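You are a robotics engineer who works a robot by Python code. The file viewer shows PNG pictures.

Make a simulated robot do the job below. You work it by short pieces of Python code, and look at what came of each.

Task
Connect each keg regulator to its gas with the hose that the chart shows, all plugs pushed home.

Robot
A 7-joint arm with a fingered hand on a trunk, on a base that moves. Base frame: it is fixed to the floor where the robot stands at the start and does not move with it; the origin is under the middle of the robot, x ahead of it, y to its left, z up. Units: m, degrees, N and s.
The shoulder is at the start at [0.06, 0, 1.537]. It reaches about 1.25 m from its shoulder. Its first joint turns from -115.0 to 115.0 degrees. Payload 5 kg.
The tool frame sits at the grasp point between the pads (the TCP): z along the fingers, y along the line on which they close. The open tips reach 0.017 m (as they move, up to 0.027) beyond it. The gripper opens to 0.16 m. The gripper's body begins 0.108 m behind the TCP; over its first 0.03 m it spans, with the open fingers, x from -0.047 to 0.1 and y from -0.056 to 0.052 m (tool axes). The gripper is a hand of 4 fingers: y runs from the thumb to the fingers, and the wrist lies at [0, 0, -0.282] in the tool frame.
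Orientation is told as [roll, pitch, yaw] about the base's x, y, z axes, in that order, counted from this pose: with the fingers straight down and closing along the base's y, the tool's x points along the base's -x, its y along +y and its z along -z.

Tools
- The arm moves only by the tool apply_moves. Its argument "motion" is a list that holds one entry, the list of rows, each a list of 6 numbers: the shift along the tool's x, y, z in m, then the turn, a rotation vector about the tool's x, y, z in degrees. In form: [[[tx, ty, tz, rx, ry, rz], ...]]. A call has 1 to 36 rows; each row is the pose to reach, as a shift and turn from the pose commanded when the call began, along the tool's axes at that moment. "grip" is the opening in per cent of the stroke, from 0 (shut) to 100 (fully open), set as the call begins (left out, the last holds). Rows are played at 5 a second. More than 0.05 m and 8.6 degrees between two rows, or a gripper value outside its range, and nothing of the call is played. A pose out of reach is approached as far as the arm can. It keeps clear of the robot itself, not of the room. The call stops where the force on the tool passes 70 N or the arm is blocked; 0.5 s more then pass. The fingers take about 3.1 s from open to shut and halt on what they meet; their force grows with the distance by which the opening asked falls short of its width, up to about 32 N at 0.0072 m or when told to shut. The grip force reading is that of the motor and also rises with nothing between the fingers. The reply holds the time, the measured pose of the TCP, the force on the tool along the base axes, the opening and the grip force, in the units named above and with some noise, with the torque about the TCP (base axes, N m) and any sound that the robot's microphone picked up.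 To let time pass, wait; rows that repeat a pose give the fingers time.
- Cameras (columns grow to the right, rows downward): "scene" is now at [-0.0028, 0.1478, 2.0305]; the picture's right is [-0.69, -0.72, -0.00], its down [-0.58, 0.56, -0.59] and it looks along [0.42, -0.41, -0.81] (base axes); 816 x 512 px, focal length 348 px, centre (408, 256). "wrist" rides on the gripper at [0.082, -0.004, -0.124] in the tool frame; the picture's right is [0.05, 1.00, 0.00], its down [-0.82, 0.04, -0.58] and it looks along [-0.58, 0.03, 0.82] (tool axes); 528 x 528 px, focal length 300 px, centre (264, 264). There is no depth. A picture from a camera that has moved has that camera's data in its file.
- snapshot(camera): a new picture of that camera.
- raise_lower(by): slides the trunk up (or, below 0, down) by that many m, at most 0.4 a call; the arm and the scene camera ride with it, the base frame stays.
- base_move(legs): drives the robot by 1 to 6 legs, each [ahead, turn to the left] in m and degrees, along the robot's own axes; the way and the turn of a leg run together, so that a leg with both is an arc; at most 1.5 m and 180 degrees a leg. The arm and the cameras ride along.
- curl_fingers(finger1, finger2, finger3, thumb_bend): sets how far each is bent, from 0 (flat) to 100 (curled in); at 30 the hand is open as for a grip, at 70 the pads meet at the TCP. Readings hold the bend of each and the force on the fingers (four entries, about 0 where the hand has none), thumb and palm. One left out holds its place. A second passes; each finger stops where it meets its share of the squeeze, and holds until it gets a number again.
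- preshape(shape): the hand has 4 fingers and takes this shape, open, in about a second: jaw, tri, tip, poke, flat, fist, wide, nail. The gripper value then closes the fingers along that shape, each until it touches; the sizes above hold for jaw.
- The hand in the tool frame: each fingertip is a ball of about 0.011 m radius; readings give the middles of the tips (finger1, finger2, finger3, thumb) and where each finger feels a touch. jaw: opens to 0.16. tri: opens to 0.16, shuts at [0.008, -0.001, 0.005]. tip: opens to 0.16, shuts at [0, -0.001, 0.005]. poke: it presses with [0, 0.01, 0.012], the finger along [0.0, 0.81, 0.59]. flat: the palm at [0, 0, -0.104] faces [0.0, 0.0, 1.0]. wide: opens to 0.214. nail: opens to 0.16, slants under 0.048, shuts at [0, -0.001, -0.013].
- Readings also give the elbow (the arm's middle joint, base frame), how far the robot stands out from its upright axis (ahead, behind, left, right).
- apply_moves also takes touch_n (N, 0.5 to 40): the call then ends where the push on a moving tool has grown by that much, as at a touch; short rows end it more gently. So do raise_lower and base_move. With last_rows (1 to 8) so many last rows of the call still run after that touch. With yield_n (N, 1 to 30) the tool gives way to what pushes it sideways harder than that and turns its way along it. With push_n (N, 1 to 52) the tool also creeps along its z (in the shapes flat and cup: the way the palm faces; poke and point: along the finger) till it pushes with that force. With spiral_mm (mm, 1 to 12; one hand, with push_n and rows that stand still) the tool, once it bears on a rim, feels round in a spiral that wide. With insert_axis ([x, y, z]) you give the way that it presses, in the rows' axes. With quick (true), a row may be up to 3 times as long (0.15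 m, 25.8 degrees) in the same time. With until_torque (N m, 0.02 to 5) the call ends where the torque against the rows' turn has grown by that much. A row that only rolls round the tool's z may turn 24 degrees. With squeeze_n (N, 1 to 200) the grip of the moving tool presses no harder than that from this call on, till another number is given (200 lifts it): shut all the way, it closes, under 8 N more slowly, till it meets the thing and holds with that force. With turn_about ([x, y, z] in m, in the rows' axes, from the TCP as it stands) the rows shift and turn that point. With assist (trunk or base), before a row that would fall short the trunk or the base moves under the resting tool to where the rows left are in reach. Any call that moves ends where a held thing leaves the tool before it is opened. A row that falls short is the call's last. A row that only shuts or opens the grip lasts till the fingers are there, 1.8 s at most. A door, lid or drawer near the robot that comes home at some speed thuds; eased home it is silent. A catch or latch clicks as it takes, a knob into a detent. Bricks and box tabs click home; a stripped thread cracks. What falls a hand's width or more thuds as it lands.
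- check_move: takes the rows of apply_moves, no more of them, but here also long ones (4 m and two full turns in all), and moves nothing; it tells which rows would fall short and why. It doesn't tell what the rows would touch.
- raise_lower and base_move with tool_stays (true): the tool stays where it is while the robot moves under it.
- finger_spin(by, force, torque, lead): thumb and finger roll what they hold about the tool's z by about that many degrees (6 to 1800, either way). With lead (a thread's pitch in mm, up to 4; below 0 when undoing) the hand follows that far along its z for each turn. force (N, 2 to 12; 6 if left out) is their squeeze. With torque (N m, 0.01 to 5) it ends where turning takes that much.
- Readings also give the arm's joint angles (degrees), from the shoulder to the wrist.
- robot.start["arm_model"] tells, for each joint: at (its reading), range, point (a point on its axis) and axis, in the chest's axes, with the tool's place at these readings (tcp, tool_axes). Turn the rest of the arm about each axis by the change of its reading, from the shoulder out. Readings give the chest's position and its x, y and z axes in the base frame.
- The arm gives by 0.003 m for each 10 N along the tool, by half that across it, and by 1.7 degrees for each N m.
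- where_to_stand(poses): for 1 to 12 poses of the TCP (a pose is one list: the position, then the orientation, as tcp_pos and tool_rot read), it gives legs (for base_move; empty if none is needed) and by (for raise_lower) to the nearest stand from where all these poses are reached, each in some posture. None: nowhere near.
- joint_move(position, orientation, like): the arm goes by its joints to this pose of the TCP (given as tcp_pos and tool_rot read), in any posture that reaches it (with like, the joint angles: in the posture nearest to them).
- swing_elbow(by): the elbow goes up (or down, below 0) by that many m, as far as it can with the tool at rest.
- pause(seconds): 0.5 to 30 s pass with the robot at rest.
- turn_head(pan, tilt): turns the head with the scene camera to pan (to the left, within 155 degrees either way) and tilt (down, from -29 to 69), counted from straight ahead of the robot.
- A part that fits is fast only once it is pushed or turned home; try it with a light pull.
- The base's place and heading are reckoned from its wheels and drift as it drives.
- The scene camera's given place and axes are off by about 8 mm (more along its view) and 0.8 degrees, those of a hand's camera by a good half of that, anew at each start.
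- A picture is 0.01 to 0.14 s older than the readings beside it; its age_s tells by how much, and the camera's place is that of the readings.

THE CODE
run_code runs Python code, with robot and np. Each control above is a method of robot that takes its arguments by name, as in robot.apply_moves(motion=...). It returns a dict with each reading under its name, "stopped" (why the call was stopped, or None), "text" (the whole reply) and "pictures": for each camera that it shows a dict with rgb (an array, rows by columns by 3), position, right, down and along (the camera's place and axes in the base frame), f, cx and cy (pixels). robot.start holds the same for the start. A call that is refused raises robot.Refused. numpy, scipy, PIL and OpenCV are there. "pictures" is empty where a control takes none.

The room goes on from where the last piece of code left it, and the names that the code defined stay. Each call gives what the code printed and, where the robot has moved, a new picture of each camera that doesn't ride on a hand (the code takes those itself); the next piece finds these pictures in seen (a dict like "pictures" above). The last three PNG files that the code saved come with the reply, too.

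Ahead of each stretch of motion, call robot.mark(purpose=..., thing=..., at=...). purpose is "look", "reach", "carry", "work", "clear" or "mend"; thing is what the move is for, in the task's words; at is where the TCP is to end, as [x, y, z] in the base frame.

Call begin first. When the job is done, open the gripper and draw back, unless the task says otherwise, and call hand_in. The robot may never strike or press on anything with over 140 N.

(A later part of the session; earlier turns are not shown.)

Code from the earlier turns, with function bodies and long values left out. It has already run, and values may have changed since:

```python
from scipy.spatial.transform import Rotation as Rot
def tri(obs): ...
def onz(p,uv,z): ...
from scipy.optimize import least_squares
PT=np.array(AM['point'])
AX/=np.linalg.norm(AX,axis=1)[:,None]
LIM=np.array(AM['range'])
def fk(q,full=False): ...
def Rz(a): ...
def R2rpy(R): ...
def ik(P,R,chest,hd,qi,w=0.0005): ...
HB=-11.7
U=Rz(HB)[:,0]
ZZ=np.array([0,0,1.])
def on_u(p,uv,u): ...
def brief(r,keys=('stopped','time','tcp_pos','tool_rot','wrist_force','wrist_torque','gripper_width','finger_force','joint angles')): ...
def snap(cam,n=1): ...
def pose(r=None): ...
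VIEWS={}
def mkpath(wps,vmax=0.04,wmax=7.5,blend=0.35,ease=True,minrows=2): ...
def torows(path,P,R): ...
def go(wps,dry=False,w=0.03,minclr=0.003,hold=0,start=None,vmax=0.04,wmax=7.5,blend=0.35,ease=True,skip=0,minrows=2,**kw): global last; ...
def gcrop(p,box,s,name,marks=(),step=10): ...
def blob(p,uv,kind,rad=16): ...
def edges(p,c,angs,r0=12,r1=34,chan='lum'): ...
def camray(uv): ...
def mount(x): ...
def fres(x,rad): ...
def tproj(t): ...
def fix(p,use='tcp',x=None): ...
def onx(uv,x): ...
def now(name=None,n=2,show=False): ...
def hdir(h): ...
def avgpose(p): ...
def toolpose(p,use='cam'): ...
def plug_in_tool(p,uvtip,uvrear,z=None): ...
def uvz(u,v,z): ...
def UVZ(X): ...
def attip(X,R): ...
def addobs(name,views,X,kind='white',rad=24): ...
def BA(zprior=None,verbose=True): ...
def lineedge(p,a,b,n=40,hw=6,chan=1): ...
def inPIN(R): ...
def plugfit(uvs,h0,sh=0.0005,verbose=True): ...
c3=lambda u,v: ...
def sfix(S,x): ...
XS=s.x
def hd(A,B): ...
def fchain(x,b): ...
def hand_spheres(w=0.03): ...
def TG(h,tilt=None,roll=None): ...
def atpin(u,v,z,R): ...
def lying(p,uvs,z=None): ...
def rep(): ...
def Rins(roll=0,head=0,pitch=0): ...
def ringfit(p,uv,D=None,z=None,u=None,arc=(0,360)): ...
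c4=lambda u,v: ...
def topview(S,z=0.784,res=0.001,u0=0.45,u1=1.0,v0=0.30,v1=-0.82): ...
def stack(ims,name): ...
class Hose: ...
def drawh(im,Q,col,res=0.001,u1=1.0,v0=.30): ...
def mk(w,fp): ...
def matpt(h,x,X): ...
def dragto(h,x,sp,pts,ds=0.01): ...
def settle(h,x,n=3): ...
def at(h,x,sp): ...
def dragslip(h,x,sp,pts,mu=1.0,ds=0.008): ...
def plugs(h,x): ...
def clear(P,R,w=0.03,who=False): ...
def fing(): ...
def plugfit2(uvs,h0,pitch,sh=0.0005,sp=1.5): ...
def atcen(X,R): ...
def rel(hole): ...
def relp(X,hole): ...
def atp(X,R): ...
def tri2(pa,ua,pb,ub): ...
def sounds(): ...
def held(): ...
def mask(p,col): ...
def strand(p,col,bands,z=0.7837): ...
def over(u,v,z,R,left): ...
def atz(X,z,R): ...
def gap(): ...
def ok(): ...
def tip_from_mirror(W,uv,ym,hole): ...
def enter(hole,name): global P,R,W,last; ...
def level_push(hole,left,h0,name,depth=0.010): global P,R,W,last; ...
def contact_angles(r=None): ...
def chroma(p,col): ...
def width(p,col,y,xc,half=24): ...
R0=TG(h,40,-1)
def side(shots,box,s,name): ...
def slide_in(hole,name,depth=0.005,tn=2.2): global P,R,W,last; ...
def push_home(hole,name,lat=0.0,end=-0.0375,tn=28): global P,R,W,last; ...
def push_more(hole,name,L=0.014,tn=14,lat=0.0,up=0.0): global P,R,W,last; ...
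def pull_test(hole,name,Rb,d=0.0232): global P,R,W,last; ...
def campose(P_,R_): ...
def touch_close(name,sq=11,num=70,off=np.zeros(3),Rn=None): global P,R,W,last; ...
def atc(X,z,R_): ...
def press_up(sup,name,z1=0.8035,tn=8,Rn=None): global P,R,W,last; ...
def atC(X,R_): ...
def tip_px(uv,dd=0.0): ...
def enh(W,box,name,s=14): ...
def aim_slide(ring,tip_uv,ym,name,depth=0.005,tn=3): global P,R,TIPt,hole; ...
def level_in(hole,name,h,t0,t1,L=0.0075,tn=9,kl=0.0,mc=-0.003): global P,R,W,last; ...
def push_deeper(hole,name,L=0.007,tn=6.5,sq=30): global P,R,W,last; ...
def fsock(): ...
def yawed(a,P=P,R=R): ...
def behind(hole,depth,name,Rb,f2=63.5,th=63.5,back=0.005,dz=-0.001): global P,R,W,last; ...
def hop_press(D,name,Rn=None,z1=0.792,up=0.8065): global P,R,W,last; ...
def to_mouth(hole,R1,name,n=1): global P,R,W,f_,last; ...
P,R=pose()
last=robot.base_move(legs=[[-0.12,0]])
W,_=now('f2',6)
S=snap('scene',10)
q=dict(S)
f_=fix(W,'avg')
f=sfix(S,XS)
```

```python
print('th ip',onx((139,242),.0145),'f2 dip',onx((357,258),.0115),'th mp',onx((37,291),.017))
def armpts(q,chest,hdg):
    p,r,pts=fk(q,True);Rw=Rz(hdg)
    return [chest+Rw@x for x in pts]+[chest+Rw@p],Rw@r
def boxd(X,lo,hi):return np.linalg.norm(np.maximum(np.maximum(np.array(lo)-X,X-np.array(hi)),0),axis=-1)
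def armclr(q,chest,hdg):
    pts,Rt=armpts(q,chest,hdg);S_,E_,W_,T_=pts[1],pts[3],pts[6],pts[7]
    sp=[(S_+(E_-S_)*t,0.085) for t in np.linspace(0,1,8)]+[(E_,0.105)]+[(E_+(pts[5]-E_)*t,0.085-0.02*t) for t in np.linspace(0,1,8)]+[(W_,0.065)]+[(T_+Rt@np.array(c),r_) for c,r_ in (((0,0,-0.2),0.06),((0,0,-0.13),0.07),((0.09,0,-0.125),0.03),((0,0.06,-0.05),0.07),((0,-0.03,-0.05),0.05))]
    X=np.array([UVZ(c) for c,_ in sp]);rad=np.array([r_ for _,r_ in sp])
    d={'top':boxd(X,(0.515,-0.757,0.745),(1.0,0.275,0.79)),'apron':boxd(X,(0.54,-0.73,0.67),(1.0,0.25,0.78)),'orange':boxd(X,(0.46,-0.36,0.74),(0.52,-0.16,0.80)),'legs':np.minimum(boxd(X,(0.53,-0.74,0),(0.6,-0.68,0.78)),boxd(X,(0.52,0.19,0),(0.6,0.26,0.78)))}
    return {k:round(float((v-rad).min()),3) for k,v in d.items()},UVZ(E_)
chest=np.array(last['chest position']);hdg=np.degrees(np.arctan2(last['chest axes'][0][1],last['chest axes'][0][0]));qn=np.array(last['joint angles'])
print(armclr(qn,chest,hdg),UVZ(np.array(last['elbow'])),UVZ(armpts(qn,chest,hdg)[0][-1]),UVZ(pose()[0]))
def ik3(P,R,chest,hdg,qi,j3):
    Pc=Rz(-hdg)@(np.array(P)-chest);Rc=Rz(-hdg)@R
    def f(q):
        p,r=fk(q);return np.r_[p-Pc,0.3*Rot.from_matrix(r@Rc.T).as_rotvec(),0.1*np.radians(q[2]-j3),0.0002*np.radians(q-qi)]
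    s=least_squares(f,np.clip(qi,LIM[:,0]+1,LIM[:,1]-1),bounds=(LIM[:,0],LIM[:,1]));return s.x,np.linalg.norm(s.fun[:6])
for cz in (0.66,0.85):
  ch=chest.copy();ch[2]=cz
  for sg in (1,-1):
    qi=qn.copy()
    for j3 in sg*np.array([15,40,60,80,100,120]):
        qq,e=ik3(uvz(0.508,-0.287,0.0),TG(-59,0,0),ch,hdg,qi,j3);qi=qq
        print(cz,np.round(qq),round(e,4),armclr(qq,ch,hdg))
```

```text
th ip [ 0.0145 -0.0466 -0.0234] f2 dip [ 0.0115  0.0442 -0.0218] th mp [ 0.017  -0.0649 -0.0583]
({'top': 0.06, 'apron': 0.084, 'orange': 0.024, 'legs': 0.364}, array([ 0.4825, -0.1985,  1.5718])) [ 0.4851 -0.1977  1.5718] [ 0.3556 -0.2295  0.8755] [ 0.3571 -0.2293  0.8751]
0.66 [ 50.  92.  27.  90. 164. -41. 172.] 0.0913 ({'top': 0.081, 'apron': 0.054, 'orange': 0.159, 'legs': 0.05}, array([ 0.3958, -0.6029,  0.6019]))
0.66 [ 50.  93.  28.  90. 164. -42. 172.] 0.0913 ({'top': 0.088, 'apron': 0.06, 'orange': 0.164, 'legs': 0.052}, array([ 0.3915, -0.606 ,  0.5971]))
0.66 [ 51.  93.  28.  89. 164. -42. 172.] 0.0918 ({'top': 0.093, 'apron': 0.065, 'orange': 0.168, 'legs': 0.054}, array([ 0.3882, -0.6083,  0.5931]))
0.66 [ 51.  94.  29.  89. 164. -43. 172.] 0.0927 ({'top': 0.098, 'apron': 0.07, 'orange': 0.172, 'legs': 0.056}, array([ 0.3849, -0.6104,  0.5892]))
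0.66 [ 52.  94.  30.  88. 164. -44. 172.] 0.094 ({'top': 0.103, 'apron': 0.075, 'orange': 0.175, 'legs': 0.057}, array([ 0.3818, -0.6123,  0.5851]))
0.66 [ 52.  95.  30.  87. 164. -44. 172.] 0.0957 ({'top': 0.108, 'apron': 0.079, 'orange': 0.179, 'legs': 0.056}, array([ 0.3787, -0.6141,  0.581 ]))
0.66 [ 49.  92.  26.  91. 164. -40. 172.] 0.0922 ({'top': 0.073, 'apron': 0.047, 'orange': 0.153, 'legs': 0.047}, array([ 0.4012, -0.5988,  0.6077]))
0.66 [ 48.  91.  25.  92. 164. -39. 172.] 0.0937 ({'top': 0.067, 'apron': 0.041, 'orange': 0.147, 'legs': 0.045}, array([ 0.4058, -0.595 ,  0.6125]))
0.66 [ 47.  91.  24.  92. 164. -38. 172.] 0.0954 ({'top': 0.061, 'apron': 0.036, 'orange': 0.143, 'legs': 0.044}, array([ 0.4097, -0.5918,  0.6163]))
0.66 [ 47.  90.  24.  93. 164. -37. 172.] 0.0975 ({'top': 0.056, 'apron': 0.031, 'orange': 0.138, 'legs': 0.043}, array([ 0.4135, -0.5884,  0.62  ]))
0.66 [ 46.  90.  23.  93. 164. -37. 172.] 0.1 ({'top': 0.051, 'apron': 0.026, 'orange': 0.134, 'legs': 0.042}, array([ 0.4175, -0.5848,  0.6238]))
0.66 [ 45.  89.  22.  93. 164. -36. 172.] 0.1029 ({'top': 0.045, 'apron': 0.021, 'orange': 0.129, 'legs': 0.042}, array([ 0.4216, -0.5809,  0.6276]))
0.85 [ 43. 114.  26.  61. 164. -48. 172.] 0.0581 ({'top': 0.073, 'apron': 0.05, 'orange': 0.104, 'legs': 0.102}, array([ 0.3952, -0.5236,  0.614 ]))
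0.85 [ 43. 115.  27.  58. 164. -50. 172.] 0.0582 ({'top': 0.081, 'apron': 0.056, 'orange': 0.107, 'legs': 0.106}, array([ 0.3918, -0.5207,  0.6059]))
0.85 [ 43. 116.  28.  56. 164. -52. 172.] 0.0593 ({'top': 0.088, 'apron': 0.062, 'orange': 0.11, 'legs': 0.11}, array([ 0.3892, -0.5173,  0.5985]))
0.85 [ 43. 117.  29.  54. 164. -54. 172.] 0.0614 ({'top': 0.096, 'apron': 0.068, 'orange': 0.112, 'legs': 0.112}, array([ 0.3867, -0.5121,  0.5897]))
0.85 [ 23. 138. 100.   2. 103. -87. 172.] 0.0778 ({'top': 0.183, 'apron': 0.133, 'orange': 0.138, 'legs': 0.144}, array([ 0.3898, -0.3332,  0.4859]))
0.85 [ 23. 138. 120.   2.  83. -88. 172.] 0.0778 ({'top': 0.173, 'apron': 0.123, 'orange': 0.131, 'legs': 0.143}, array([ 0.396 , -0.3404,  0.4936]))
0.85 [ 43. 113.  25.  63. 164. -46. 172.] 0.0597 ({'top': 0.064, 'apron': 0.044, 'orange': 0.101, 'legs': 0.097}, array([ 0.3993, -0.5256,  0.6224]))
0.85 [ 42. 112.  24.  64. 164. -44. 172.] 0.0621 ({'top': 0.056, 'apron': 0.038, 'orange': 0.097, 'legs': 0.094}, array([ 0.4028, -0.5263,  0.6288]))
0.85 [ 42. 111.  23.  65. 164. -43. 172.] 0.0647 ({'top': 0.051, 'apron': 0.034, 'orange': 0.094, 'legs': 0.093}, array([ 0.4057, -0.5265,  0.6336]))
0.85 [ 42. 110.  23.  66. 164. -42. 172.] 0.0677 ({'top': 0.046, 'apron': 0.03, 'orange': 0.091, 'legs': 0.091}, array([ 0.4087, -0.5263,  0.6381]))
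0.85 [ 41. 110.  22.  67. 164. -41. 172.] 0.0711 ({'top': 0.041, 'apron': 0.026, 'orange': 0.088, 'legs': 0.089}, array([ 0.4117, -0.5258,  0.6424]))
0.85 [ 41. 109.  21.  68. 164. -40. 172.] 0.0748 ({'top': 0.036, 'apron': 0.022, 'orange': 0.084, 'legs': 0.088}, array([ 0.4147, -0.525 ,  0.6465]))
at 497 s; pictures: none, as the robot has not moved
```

```python
rng=np.random.default_rng(0)
def allik(P_,R_,ch,hdg,j3,n=14):
    out=[]
    for _ in range(n):
        qi=rng.uniform(LIM[:,0],LIM[:,1]);qi[2]=j3;qi[1]=rng.uniform(40,130);qi[0]=rng.uniform(-60,60)
        qq,e=ik3(P_,R_,ch,hdg,qi,j3)
        if e<1e-3 and abs(qq[2]-j3)<1 and not any(np.abs(qq-o).max()<3 for o in out):out.append(qq)
    return out
for h in (-59,121):
  for cz in (0.66,0.85):
    ch=chest.copy();ch[2]=cz
    for j3 in (-100,-70,-40,40,70,100):
        for qq in allik(uvz(0.508,-0.287,0.0),TG(h,0,0),ch,hdg,j3,8):
            c,E=armclr(qq,ch,hdg);print(h,cz,np.round(qq),min(c.values()),np.round(E,2))
```

```text
-59 0.66 [-34. 125. -70.  91. 119. 114. -40.] 0.152 [ 0.42 -0.04  0.36]
-59 0.66 [-14.  96. -40.  91.  83.  78. -47.] -0.006 [ 0.55 -0.15  0.57]
-59 0.66 [  54.   96.   40.   91.  136.  -48. -149.] 0.066 [ 0.37 -0.62  0.57]
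-59 0.66 [ 54.  96.  40.  91. -44.  48.  31.] 0.066 [ 0.37 -0.62  0.57]
-59 0.66 [ 75. 125.  70.  91. -86.  81.  48.] 0.119 [ 0.2  -0.61  0.36]
-59 0.66 [  79.  155.  100.   91. -118.  113.   42.] 0.172 [ 0.14 -0.44  0.21]
-59 0.66 [  79.  155.  100.   91.   62. -113. -138.] 0.172 [ 0.14 -0.44  0.21]
-59 0.85 [ -27.  154. -100.   64.  163.  109.  -13.] 0.176 [ 0.28 -0.17  0.4 ]
-59 0.85 [ -27.  154. -100.   64.  -17. -109.  167.] 0.175 [ 0.28 -0.17  0.4 ]
-59 0.85 [-25. 136. -70.  64. 128.  98. -30.] 0.137 [ 0.39 -0.13  0.48]
-59 0.85 [-25. 136. -70.  64. -52. -98. 150.] 0.137 [ 0.39 -0.13  0.48]
-59 0.85 [ -9. 117. -40.  64.  90.  75. -37.] -0.014 [ 0.49 -0.2   0.59]
-59 0.85 [  49.  117.   40.   64.  135.  -52. -160.] 0.089 [ 0.36 -0.54  0.59]
-59 0.85 [ 65. 136.  70.  64. -89.  74.  31.] 0.145 [ 0.24 -0.53  0.48]
-59 0.85 [  65.  136.   70.   64.   91.  -74. -149.] 0.145 [ 0.24 -0.53  0.48]
-59 0.85 [  68.  154.  100.   64. -120.   94.   26.] 0.174 [ 0.18 -0.43  0.4 ]
-59 0.85 [  68.  154.  100.   64.   60.  -94. -154.] 0.174 [ 0.18 -0.43  0.4 ]
121 0.66 [-73. 108. -40. 117. -30. -20. -49.] 0.176 [0.23 0.2  0.48]
121 0.66 [-73. 108. -40. 117. 150.  20. 131.] 0.176 [0.23 0.2  0.48]
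121 0.66 [ 40. 108.  40. 117.  30. -96. 131.] 0.086 [ 0.43 -0.52  0.48]
121 0.66 [  40.  108.   40.  117. -150.   96.  -49.] 0.086 [ 0.43 -0.52  0.48]
121 0.85 [-79. 129. -40.  92. -57. -16.  -3.] 0.233 [0.16 0.12 0.51]
121 0.85 [-77. 128. -39.  92. 126.  14. 172.] 0.228 [0.17 0.12 0.52]
121 0.85 [ 46. 129.  40.  92.  13. -87. 120.] 0.158 [ 0.33 -0.48  0.51]
at 497 s; pictures: none, as the robot has not moved
```

```python
print(R0);AM=robot.start['arm_model'];R0M=np.array(AM['tool_axes']).T;T0M=np.array(AM['tcp']);Q0M=np.array(AM['at'])
def fk(q,full=False):
    R=np.eye(3);t=np.zeros(3);pts=[];Rs=Rot.from_rotvec(AX*np.radians(q-Q0M)[:,None]).as_matrix()
    for i in range(7):
        pts.append(R@PT[i]+t);Ri=Rs[i]
        t=R@(PT[i]-Ri@PT[i])+t;R=R@Ri
    if full:return R@T0M+t,R@R0M,pts
    return R@T0M+t,R@R0M
print(R2rpy(armpts(qn,chest,hdg)[1]),last['tool_rot'],armclr(qn,chest,hdg))
for h in (-59,):
  for cz in (0.66,0.85):
    ch=chest.copy();ch[2]=cz
    for j3 in (-100,-70,-40,20,40,55,70,100):
        for qq in allik(uvz(0.508,-0.287,0.0),TG(h,0,0),ch,hdg,j3,8):
            c,E=armclr(qq,ch,hdg);print(h,cz,np.round(qq),min(c.values()),np.round(E,2))
```

```text
[[ 0.3835  0.8728  0.3019]
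 [ 0.6632 -0.4878  0.5676]
 [ 0.6427 -0.0175 -0.7659]]
[-1.0432 29.8601 42.8673] [-1.1, 29.9, 42.9] ({'top': 0.127, 'apron': 0.152, 'orange': 0.086, 'legs': 0.368}, array([ 0.4825, -0.1985,  1.5718]))
-59 0.66 [ -79.  149.  -70.  115.  -29. -102.  -71.] 0.286 [ 0.14 -0.01  0.22]
-59 0.66 [-79. 149. -70. 115. 151. 102. 109.] 0.286 [ 0.15 -0.01  0.22]
-59 0.66 [ -37.   92.  -40.  115.  -61.  -47. -122.] -0.017 [0.48 0.04 0.61]
-59 0.66 [-37.  92. -40. 115. 119.  47.  58.] -0.018 [0.48 0.04 0.61]
-59 0.66 [ 28.  79.  20. 115.  56. -24.  71.] -0.072 [ 0.51 -0.46  0.71]
-59 0.66 [  28.   79.   20.  115. -124.   24. -109.] -0.072 [ 0.51 -0.46  0.71]
-59 0.66 [  49.   92.   40.  115. -119.   47. -133.] 0.044 [ 0.4  -0.6   0.61]
-59 0.66 [ 49.  92.  40. 115.  61. -47.  47.] 0.044 [ 0.4  -0.6   0.61]
-59 0.66 [  67.  111.   55.  115. -126.   70. -150.] 0.156 [ 0.27 -0.64  0.46]
-59 0.66 [ 67. 111.  55. 115.  54. -70.  30.] 0.156 [ 0.27 -0.64  0.46]
-59 0.66 [  92.  149.   70.  115.   29. -102.   -4.] 0.286 [ 0.09 -0.48  0.22]
-59 0.85 [ -40.  115.  -40.   93.  -53.  -47. -111.] 0.031 [0.42 0.02 0.61]
-59 0.85 [-40. 115. -40.  93. 127.  47.  69.] 0.03 [0.42 0.02 0.61]
-59 0.85 [  29.  101.   20.   93. -126.   24. -116.] -0.062 [ 0.49 -0.46  0.71]
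-59 0.85 [ 29. 101.  20.  93.  54. -24.  64.] -0.062 [ 0.49 -0.46  0.71]
-59 0.85 [ 52. 115.  40.  93.  53. -47.  36.] 0.094 [ 0.35 -0.57  0.61]
-59 0.85 [  52.  115.   40.   93. -127.   47. -144.] 0.094 [ 0.35 -0.57  0.61]
-59 0.85 [ 73. 133.  55.  93.  40. -67.  13.] 0.236 [ 0.19 -0.56  0.49]
-59 0.85 [  73.  133.   55.   93. -140.   67. -167.] 0.236 [ 0.19 -0.56  0.49]
at 497 s; pictures: none, as the robot has not moved
```

```python
robot.mark(purpose='mend',thing='fallen purple hose: stand where the arm clears the table',at=[float(x) for x in uvz(0.10,-0.54,0.875)])
last=robot.base_move(legs=[[0,78],[-0.30,0],[-0.25,-46.5]]);print(last['text'])
b=last['robot x, y, heading'];print(UVZ(np.array([b[0],b[1],0])),b[2]-HB)
S=snap('scene',8)
q=dict(S);q['rgb']=np.clip(255*(S['rgb']/255.)**0.6,0,255).astype(np.uint8);gcrop(q,(0,0,816,512),2,'a.png',step=50)
```

```text
time: 505.1
tcp_pos: [-0.0349, -0.5416, 0.8739]
tool_rot: [-1.1, 29.9, 72.3]
wrist_force: [0.7, -0.1, -0.1]
wrist_torque: [-0.01, 0.02, 0.05]
gripper_width: 0.0653
finger_force: 0.0
shape: fingers
bend: [45.0, 68.0, 100.0, 70.0]
finger forces: [0.0, 0.0, 0.1, 0.0, 0.1, 0.0]
fingertips: [[0.0298, 0.0601, 0.0063], [0.0007, 0.0141, 0.007], [-0.0295, -0.0247, -0.0531], [-0.0001, -0.0151, 0.0041]]
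joint angles: [-3.9, 53.1, 14.9, 136.9, 114.1, -34.5, 118.7]
elbow: [0.0782, -0.4753, 1.5721]
trunk travel left (down, up): [-0.66, 0.33]
robot x, y, heading: [-0.3711, -0.6552, 17.3]
stands out: [0.566, 0.31, 0.35, 0.35]
chest position: [-0.372, -0.6555, 1.3052]
chest axes: [[0.9544, 0.2986, -0.0003], [-0.2986, 0.9544, -0.0003], [0.0002, 0.0004, 1.0]]
head pan, tilt: [-4.9, 52.1]
stops so far: 1, the hardest at 79 N
[-0.2305 -0.7168  0.    ] 29.0
at 505 s; pictures: scene, a.png
```

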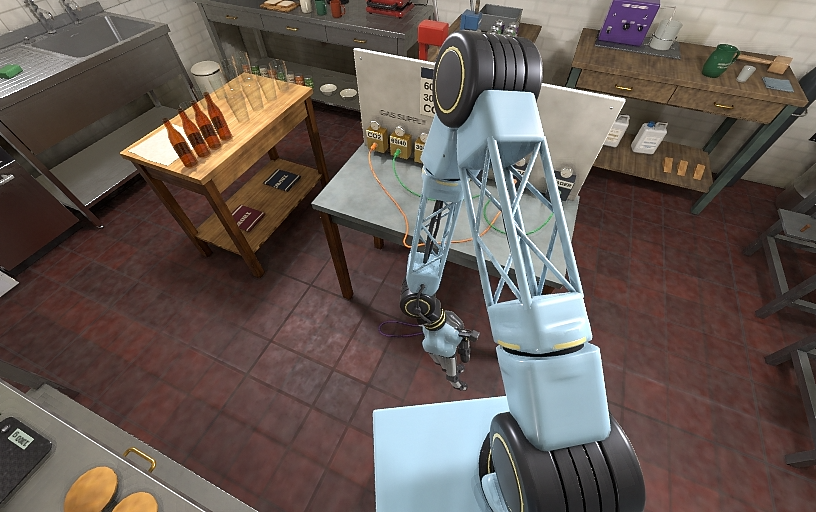

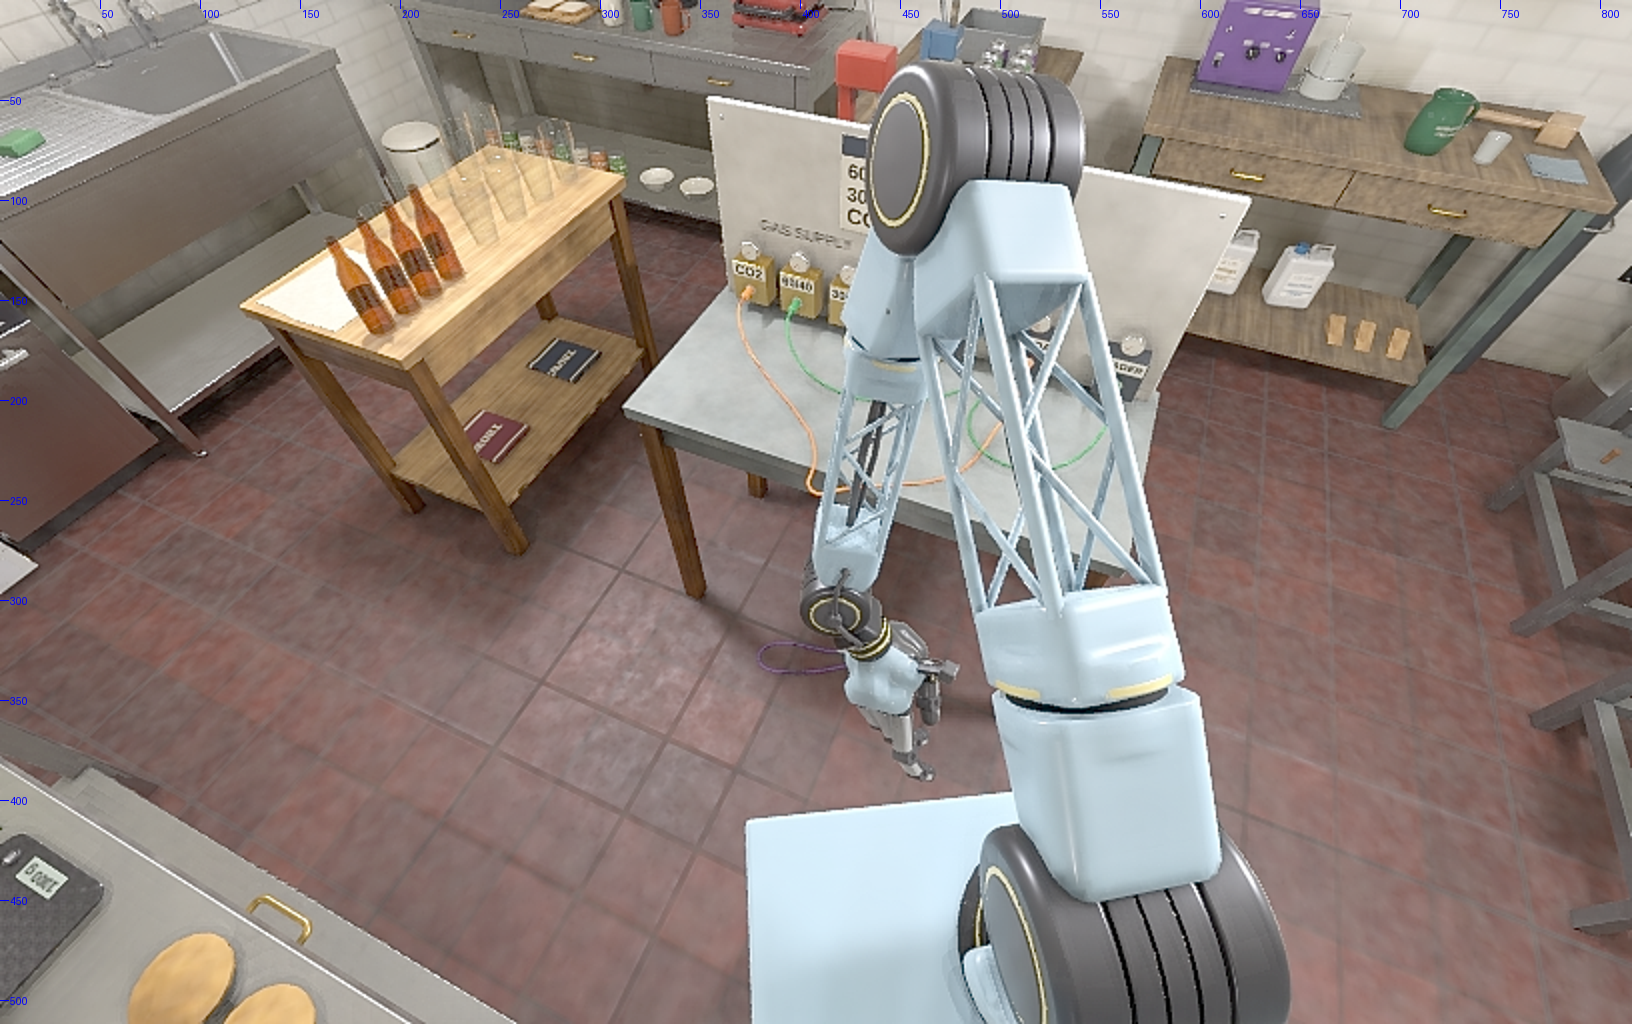

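```python
f=sfix(S,XS)
print('corner',UVZ(onz(f,(312,204.5),0.781)),'leg',UVZ(onz(f,(348,299),0)),'bend',UVZ(onz(f,(379.5,329),0.003)))
def chestnow():
    return np.array(last['chest position']),np.degrees(np.arctan2(last['chest axes'][0][1],last['chest axes'][0][0]))
def simarm(path,ch=None,show=4):
    c0,hdg=chestnow();ch=c0 if ch is None else ch;q=np.array(last['joint angles']);worst=1
    for i,(p_,r_) in enumerate(path):
        q,e=ik(p_,r_,ch,hdg,q);c,E=armclr(q,ch,hdg);worst=min(worst,min(c.values()))
        if i%show==0 or i==len(path)-1:print(i,np.round(q),round(e,4),min(c.values()),np.round(E,2))
    return worst
robot.mark(purpose='mend',thing='reach down to the fallen purple hose',at=[float(x) for x in uvz(0.48,-0.30,0.10)])
last=robot.raise_lower(by=-0.4);brief(last)
P,R=pose()
path=mkpath([(P,R),(uvz(0.40,-0.35,0.36),TG(-59,0,0))],0.045,7.5)
simarm(path);print(robot.check_move(motion=[torows(path,P,R)])['text'])
```

```text
corner [0.5084 0.2446 0.781 ] leg [0.528  0.2064 0.    ] bend [ 0.4238 -0.0527  0.003 ]
{'stopped': None, 'time': 510.5, 'tcp_pos': [-0.0368, -0.5415, 0.4753], 'tool_rot': [-1.0, 30.0, 72.1], 'wrist_force': [-0.3, 0.0, -0.3], 'wrist_torque': [0.02, -0.01, 0.03], 'gripper_width': 0.0653, 'finger_force': 0.1, 'joint angles': [-3.9, 53.2, 14.9, 136.9, 114.0, -34.5, 118.8]}
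0 [ -3.  54.  15. 135. 113. -34. 116.] 0.0 0.275 [ 0.18 -0.45  1.17]
4 [  7.  58.  18. 120. 109. -31.  91.] 0.0 0.171 [ 0.23 -0.51  1.13]
8 [ 19.  69.  28. 100. 113. -32.  57.] 0.0 0.048 [ 0.29 -0.59  1.05]
10 [ 22.  73.  32.  93. 115. -34.  47.] 0.0 0.023 [ 0.3  -0.61  1.01]
every row is in reach
fingertips at the last pose, as now bent (base frame): [[0.275, -0.471, 0.354], [0.309, -0.428, 0.353], [0.336, -0.387, 0.413], [0.336, -0.418, 0.356]]
at 510 s; pictures: scene
```

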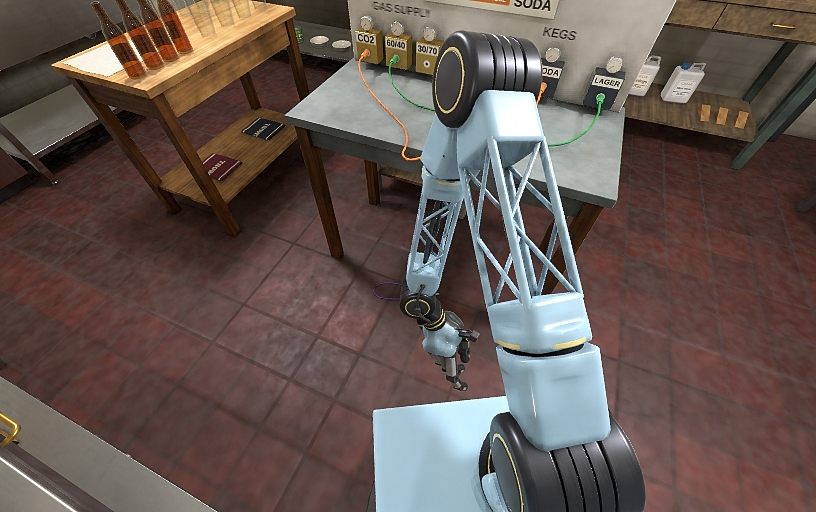

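```python
def gof(wps,vmax=0.04,wmax=7.5,ease=True,hold=0,minarm=0.04,start=None,blend=0.35,**kw):
    global last
    P,R=start or pose();path=mkpath([(P,R)]+list(wps),vmax,wmax,blend,ease,1);path+=[path[-1]]*hold
    c0,hdg=chestnow();q=np.array(last['joint angles']);worst=1
    for p_,r_ in path:
        q,e=ik(p_,r_,c0,hdg,q);worst=min(worst,min(armclr(q,c0,hdg)[0].values()))
    print(len(path),'rows; arm clearance',worst);assert worst>minarm
    last=robot.apply_moves(motion=[torows(path,P,R)],**kw);brief(last);print('elbow',UVZ(np.array(last['elbow'])),'tcp',UVZ(pose()[0]),'chest',last['chest position'][2])
gof([(uvz(0.33,-0.41,0.39),TG(-60,0,0))],vmax=0.045)
c0,hdg=chestnow();ch=c0.copy();ch[2]-=0.24;print(armclr(np.array(last['joint angles']),ch,hdg),last['trunk travel left (down, up)'])
assert min(armclr(np.array(last['joint angles']),ch,hdg)[0].values())>0.06
last=robot.raise_lower(by=-0.23);brief(last);print(UVZ(pose()[0]))
W,_=now('f3',4)
def bright(p,g=0.6):
    q=dict(p);q['rgb']=np.clip(255*(p['rgb']/255.)**g,0,255).astype(np.uint8);return q
gcrop(bright(W),(0,0,528,528),2,'a.png',step=50)
```

```text
9 rows; arm clearance 0.09
{'stopped': None, 'time': 512.7, 'tcp_pos': [0.2419, -0.4678, 0.3893], 'tool_rot': [-0.1, -0.1, 108.3], 'wrist_force': [-0.3, -0.3, 0.4], 'wrist_torque': [0.0, -0.02, 0.0], 'gripper_width': 0.0653, 'finger_force': 0.1, 'joint angles': [22.2, 64.8, 26.0, 109.2, 108.9, -24.6, 58.0]}
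elbow [ 0.2847 -0.6117  1.0855] tcp [ 0.3317 -0.409   0.3893] chest 0.9059
({'top': 0.132, 'apron': 0.159, 'orange': 0.164, 'legs': 0.157}, array([ 0.2837, -0.6155,  0.8435])) [-0.26, 0.73]
{'stopped': None, 'time': 516.1, 'tcp_pos': [0.2412, -0.4685, 0.1594], 'tool_rot': [-0.2, -0.1, 108.2], 'wrist_force': [-0.2, 0.0, -0.3], 'wrist_torque': [0.01, 0.0, 0.02], 'gripper_width': 0.0653, 'finger_force': 0.0, 'joint angles': [22.1, 64.5, 25.8, 109.4, 108.9, -24.4, 58.2]}
[ 0.3312 -0.4099  0.1594]
at 516 s; pictures: scene, a.png
```

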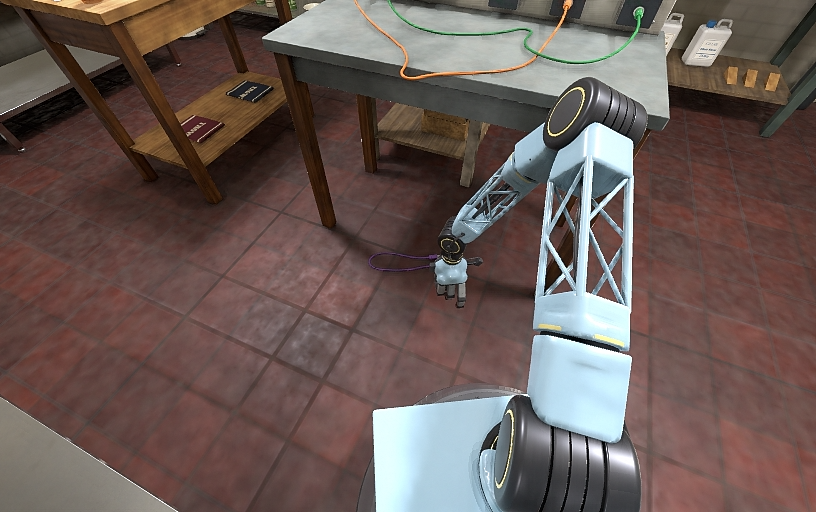

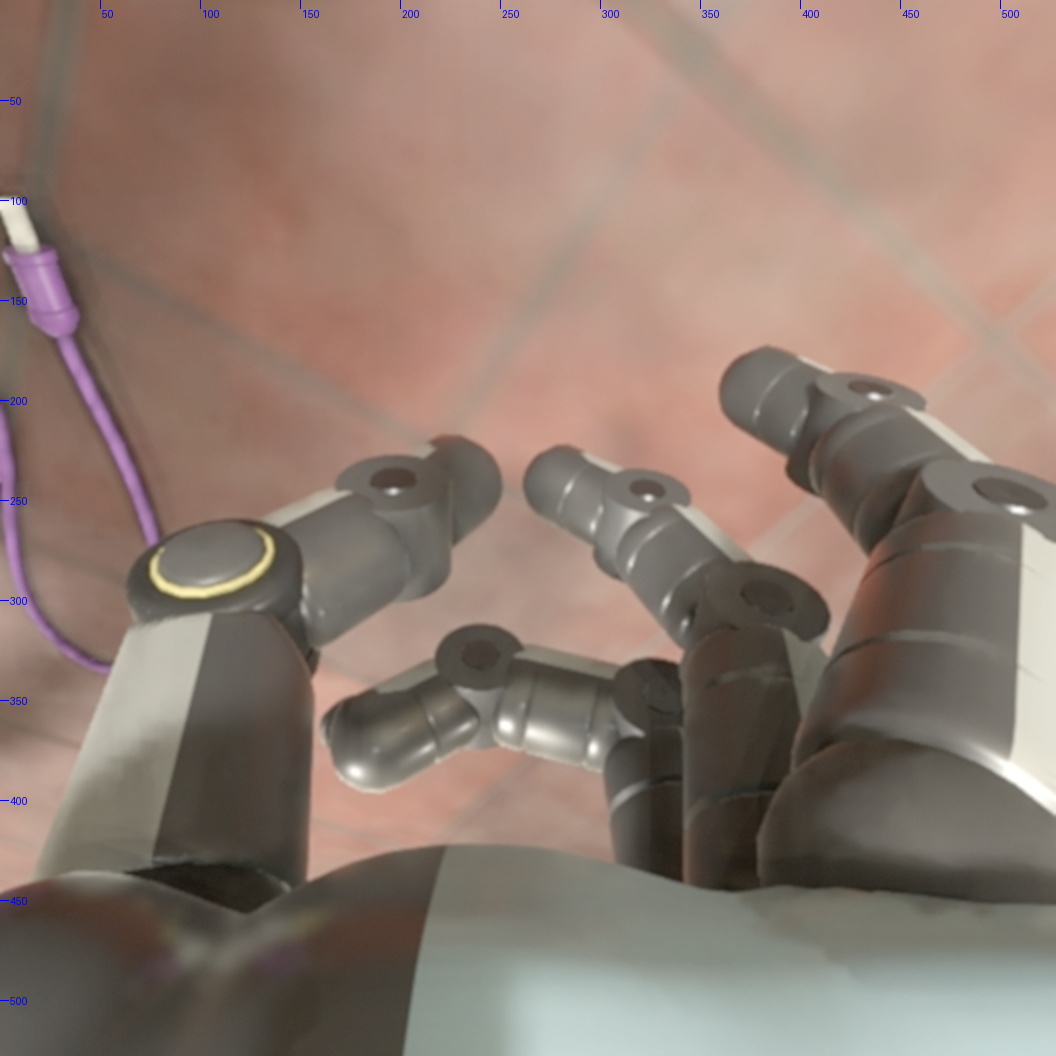

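```python
gcrop(bright(W),(0,85,90,185),9,'b.png',step=5)
T,d,h=lying(W,[(4.5,99),(17,131),(31,167)],0.008)
Xn=T-0.036*d
tgt=(Xn-0.02*d+0.055*ZZ-0.015*np.cross(ZZ,d),TG(h,0,0))
robot.mark(purpose='mend',thing='fallen purple hose plug',at=[float(x) for x in Xn])
last=robot.preshape(shape='nail');fing()
gof([tgt],vmax=0.03,grip=50,squeeze_n=12)
print(last['fingertips'],last['gripper_width'])
W,_=now('f4',4);gcrop(bright(W,0.8),(0,0,528,528),2,'a.png',step=50)
```

```text
tip [ 0.5309 -0.3367  0.008 ] heading -61.8 len 0.0565
bend [1.0, 42.0, 4.0, 44.0] F [0.0, 0.1, 0.1, 0.0, 0.0, 0.1] gap 0.1125 wrist [0.6, -0.3, 0.2] 
9 rows; arm clearance 0.1
{'stopped': None, 'time': 520.0, 'tcp_pos': [0.4205, -0.3875, 0.064], 'tool_rot': [0.1, -0.1, 106.9], 'wrist_force': [-0.6, 0.0, -0.6], 'wrist_torque': [0.04, 0.0, -0.01], 'gripper_width': 0.0818, 'finger_force': 0.1, 'joint angles': [19.0, 87.2, 36.6, 68.0, 120.5, -43.5, 34.7]}
elbow [ 0.3106 -0.5779  0.6665] tcp [ 0.4903 -0.2942  0.064 ] chest 0.6751
[[0.0303, 0.1228, -0.0136], [-0.0001, 0.05, 0.0059], [-0.03, 0.1195, -0.0113], [0.0, -0.0546, 0.0034]] 0.0818
at 520 s; pictures: scene, b.png, a.png
```

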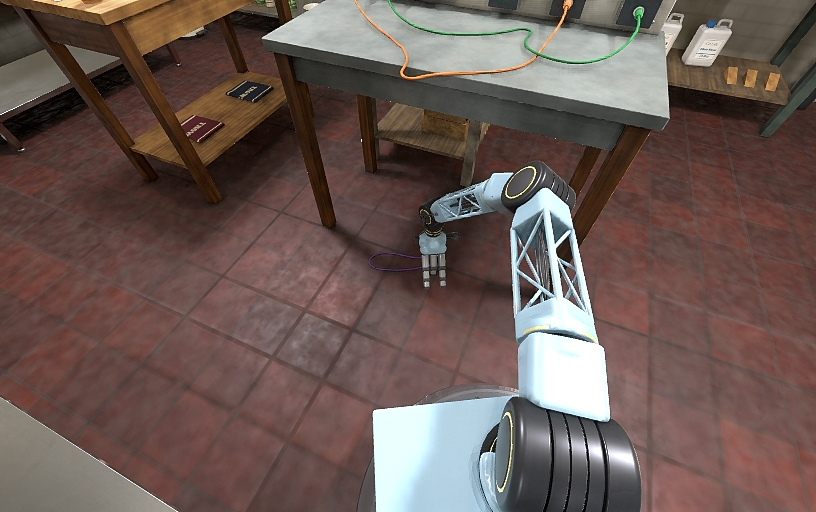

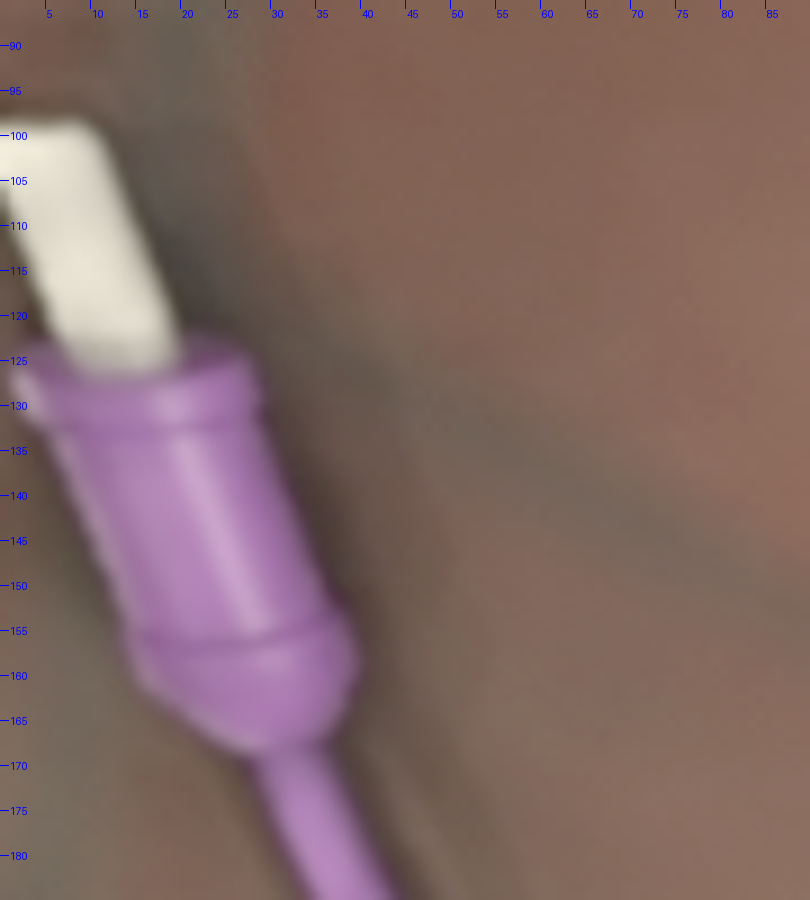

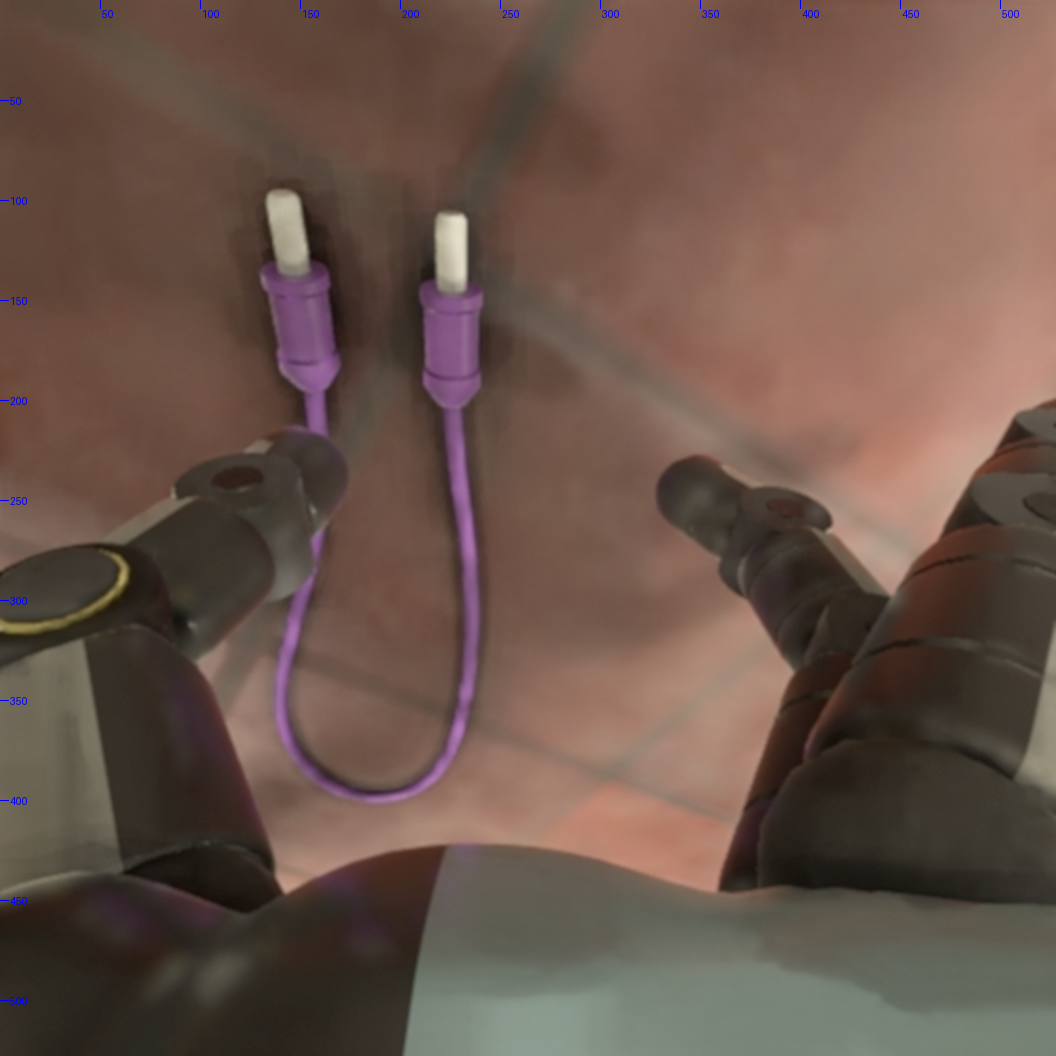

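```python
gcrop(bright(W,0.8),(120,85,260,215),7,'a.png',step=5)
T,d,h=lying(W,[(225.5,106),(225.8,156),(226.5,204)],0.008)
T2,d2,h2=lying(W,[(141,95),(148.5,147),(157,195)],0.008)
n=np.cross(ZZ,d)
for s in (0,0.026,0.036,0.056):print(s,((T2-s*d2)-T)@n,((T2-s*d2)-T)@d)
print(tri([(fix(VIEWS['f3'],'avg'),(31.5,168)),(fix(W,'avg'),(226.5,204))]),tri([(fix(VIEWS['f3'],'avg'),(4,99)),(fix(W,'avg'),(225.5,106))]))
```

```text
tip [ 0.5339 -0.3334  0.008 ] heading -61.7 len 0.0578
tip [ 0.5739 -0.3147  0.008 ] heading -61.9 len 0.0568
0 0.04404520945358973 0.0024593541937814167
0.026 0.04411122892006161 -0.02354056198743053
0.036 0.044136621022550795 -0.03354052974943513
0.056 0.04418740522752911 -0.053540465273444346
(array([ 0.4389, -0.3781,  0.0041]), [0.0005, 0.0005]) (array([ 0.4557, -0.4343,  0.007 ]), [0.0001, 0.0001])
at 520 s; pictures: a.png
```

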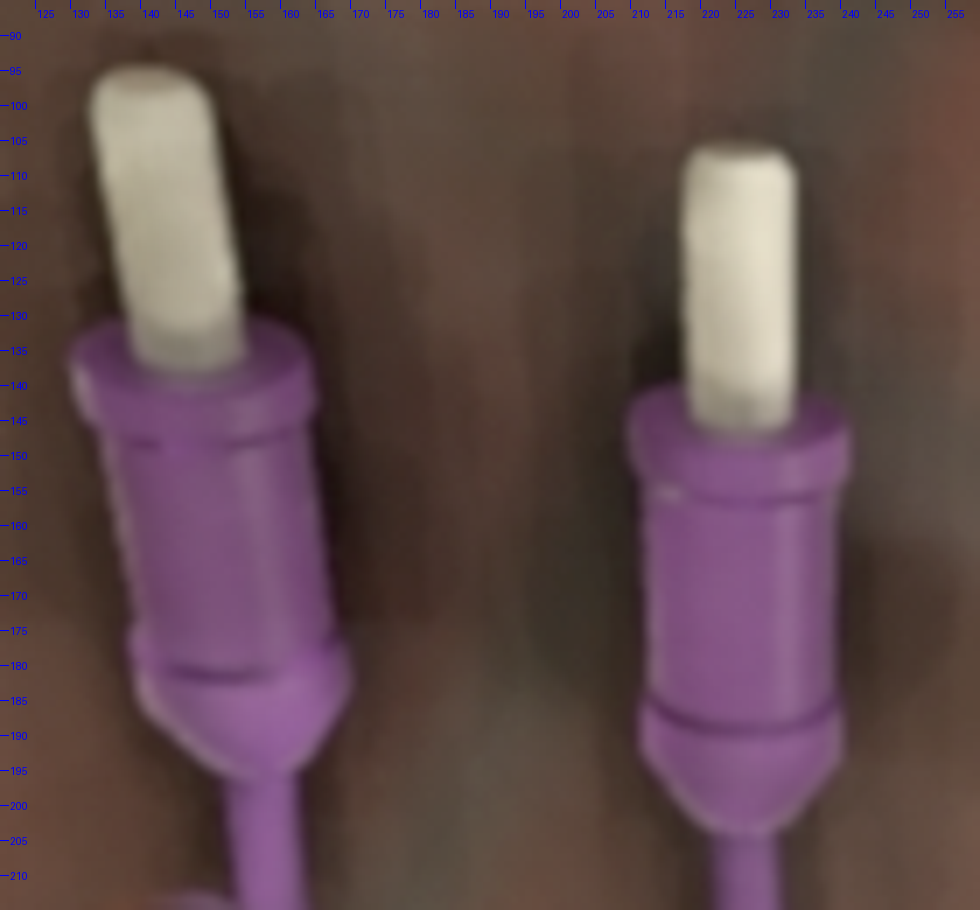

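```python
Xn=T-0.0365*d;Xn[2]=0;Rn=TG(h,0,0)
yt=last['fingertips'][3][1]
A=Xn+(0.022+yt)*n
robot.mark(purpose='mend',thing='fallen purple hose plug: make room beside it',at=[float(x) for x in Xn-0.003*n+0.017*ZZ])
gof([(A+0.04*ZZ,Rn),(A+0.0175*ZZ,Rn)],vmax=0.012,ease=False,touch_n=3);fing()
W,_=now('f5',2);gcrop(bright(W,0.8),(100,130,400,330),4,'a.png')
```

```text
5 rows; arm clearance 0.115
{'stopped': "stopped in row 5: the force on the tool changed by as much as was asked; the commanded pose now lies on the row's line, as far along as the tool got", 'time': 523.0, 'tcp_pos': [0.4135, -0.4072, 0.0181], 'tool_rot': [0.2, -0.2, 106.3], 'wrist_force': [-0.1, 0.3, 1.3], 'wrist_torque': [-0.01, 0.02, -0.01], 'gripper_width': 0.0806, 'finger_force': 0.1, 'joint angles': [19.6, 90.8, 35.3, 66.1, 119.1, -41.3, 34.5]}
elbow [ 0.3108 -0.5769  0.6322] tcp [ 0.4875 -0.3149  0.0181] chest 0.675
bend [2.0, 50.0, 4.0, 50.0] F [0.0, 1.1, 0.1, 0.0, 0.1, 0.0] gap 0.0826 wrist [-0.1, 0.3, 1.3]
at 523 s; pictures: scene, a.png
```

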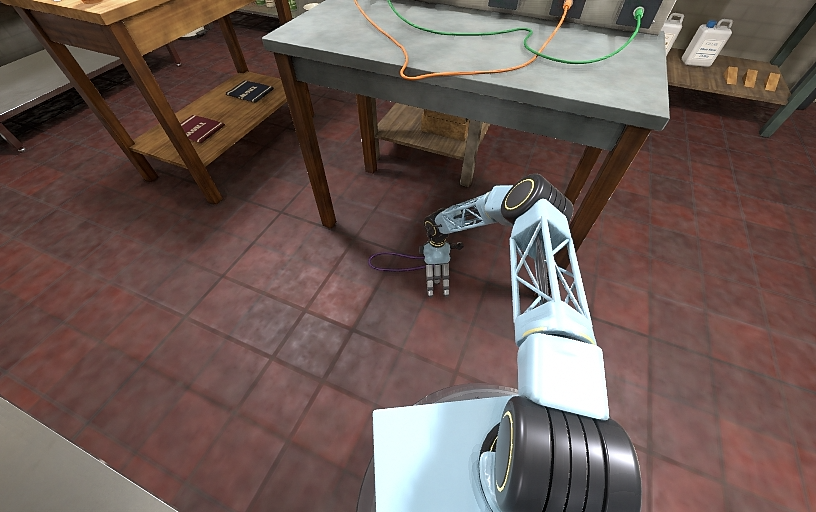

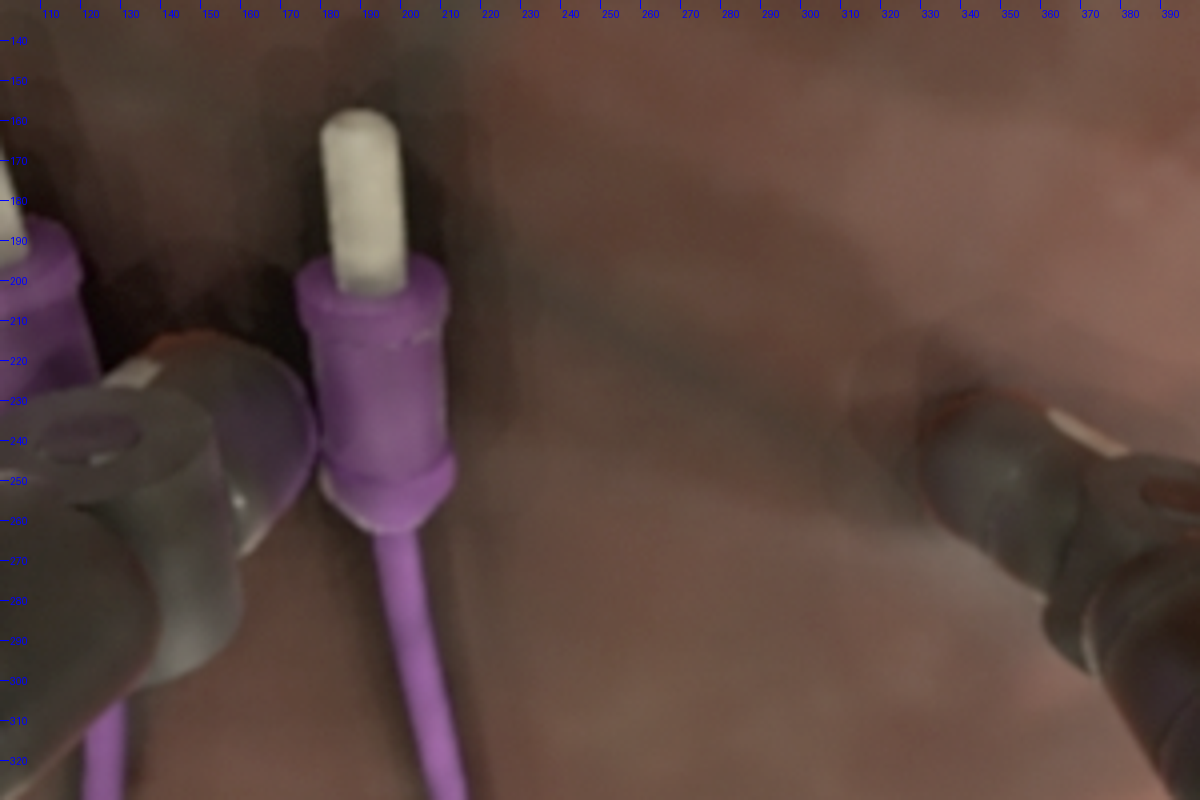

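```python
T,d,h=lying(W,[(190,157.5),(193.5,215),(198.5,262)],0.008);n=np.cross(ZZ,d)
Xn=T-0.0365*d;Xn[2]=0;Rn=TG(h,0,0)
P,R=pose()
gof([(P+0.003*n+0.0012*ZZ,Rn),(Xn-0.001*n+0.0192*ZZ,Rn)],vmax=0.005,ease=False,touch_n=5,blend=0.1);fing()
W,_=now('f6',2);gcrop(bright(W,0.8),(60,130,400,330),4,'a.png')
```

```text
tip [ 0.532  -0.3361  0.008 ] heading -62.3 len 0.0583
6 rows; arm clearance 0.129
{'stopped': None, 'time': 524.7, 'tcp_pos': [0.4425, -0.4046, 0.021], 'tool_rot': [-0.3, 0.4, 106.4], 'wrist_force': [0.6, -0.7, 1.0], 'wrist_torque': [0.01, -0.01, -0.01], 'gripper_width': 0.0805, 'finger_force': 0.0, 'joint angles': [18.7, 92.7, 36.9, 60.1, 120.1, -44.2, 31.1]}
elbow [ 0.306  -0.5736  0.6163] tcp [ 0.5154 -0.3065  0.021 ] chest 0.6751
bend [2.0, 50.0, 4.0, 50.0] F [0.0, 0.0, 0.0, 0.0, 0.2, 0.0] gap 0.0826 wrist [0.6, -0.7, 1.0]
at 525 s; pictures: scene, a.png
```

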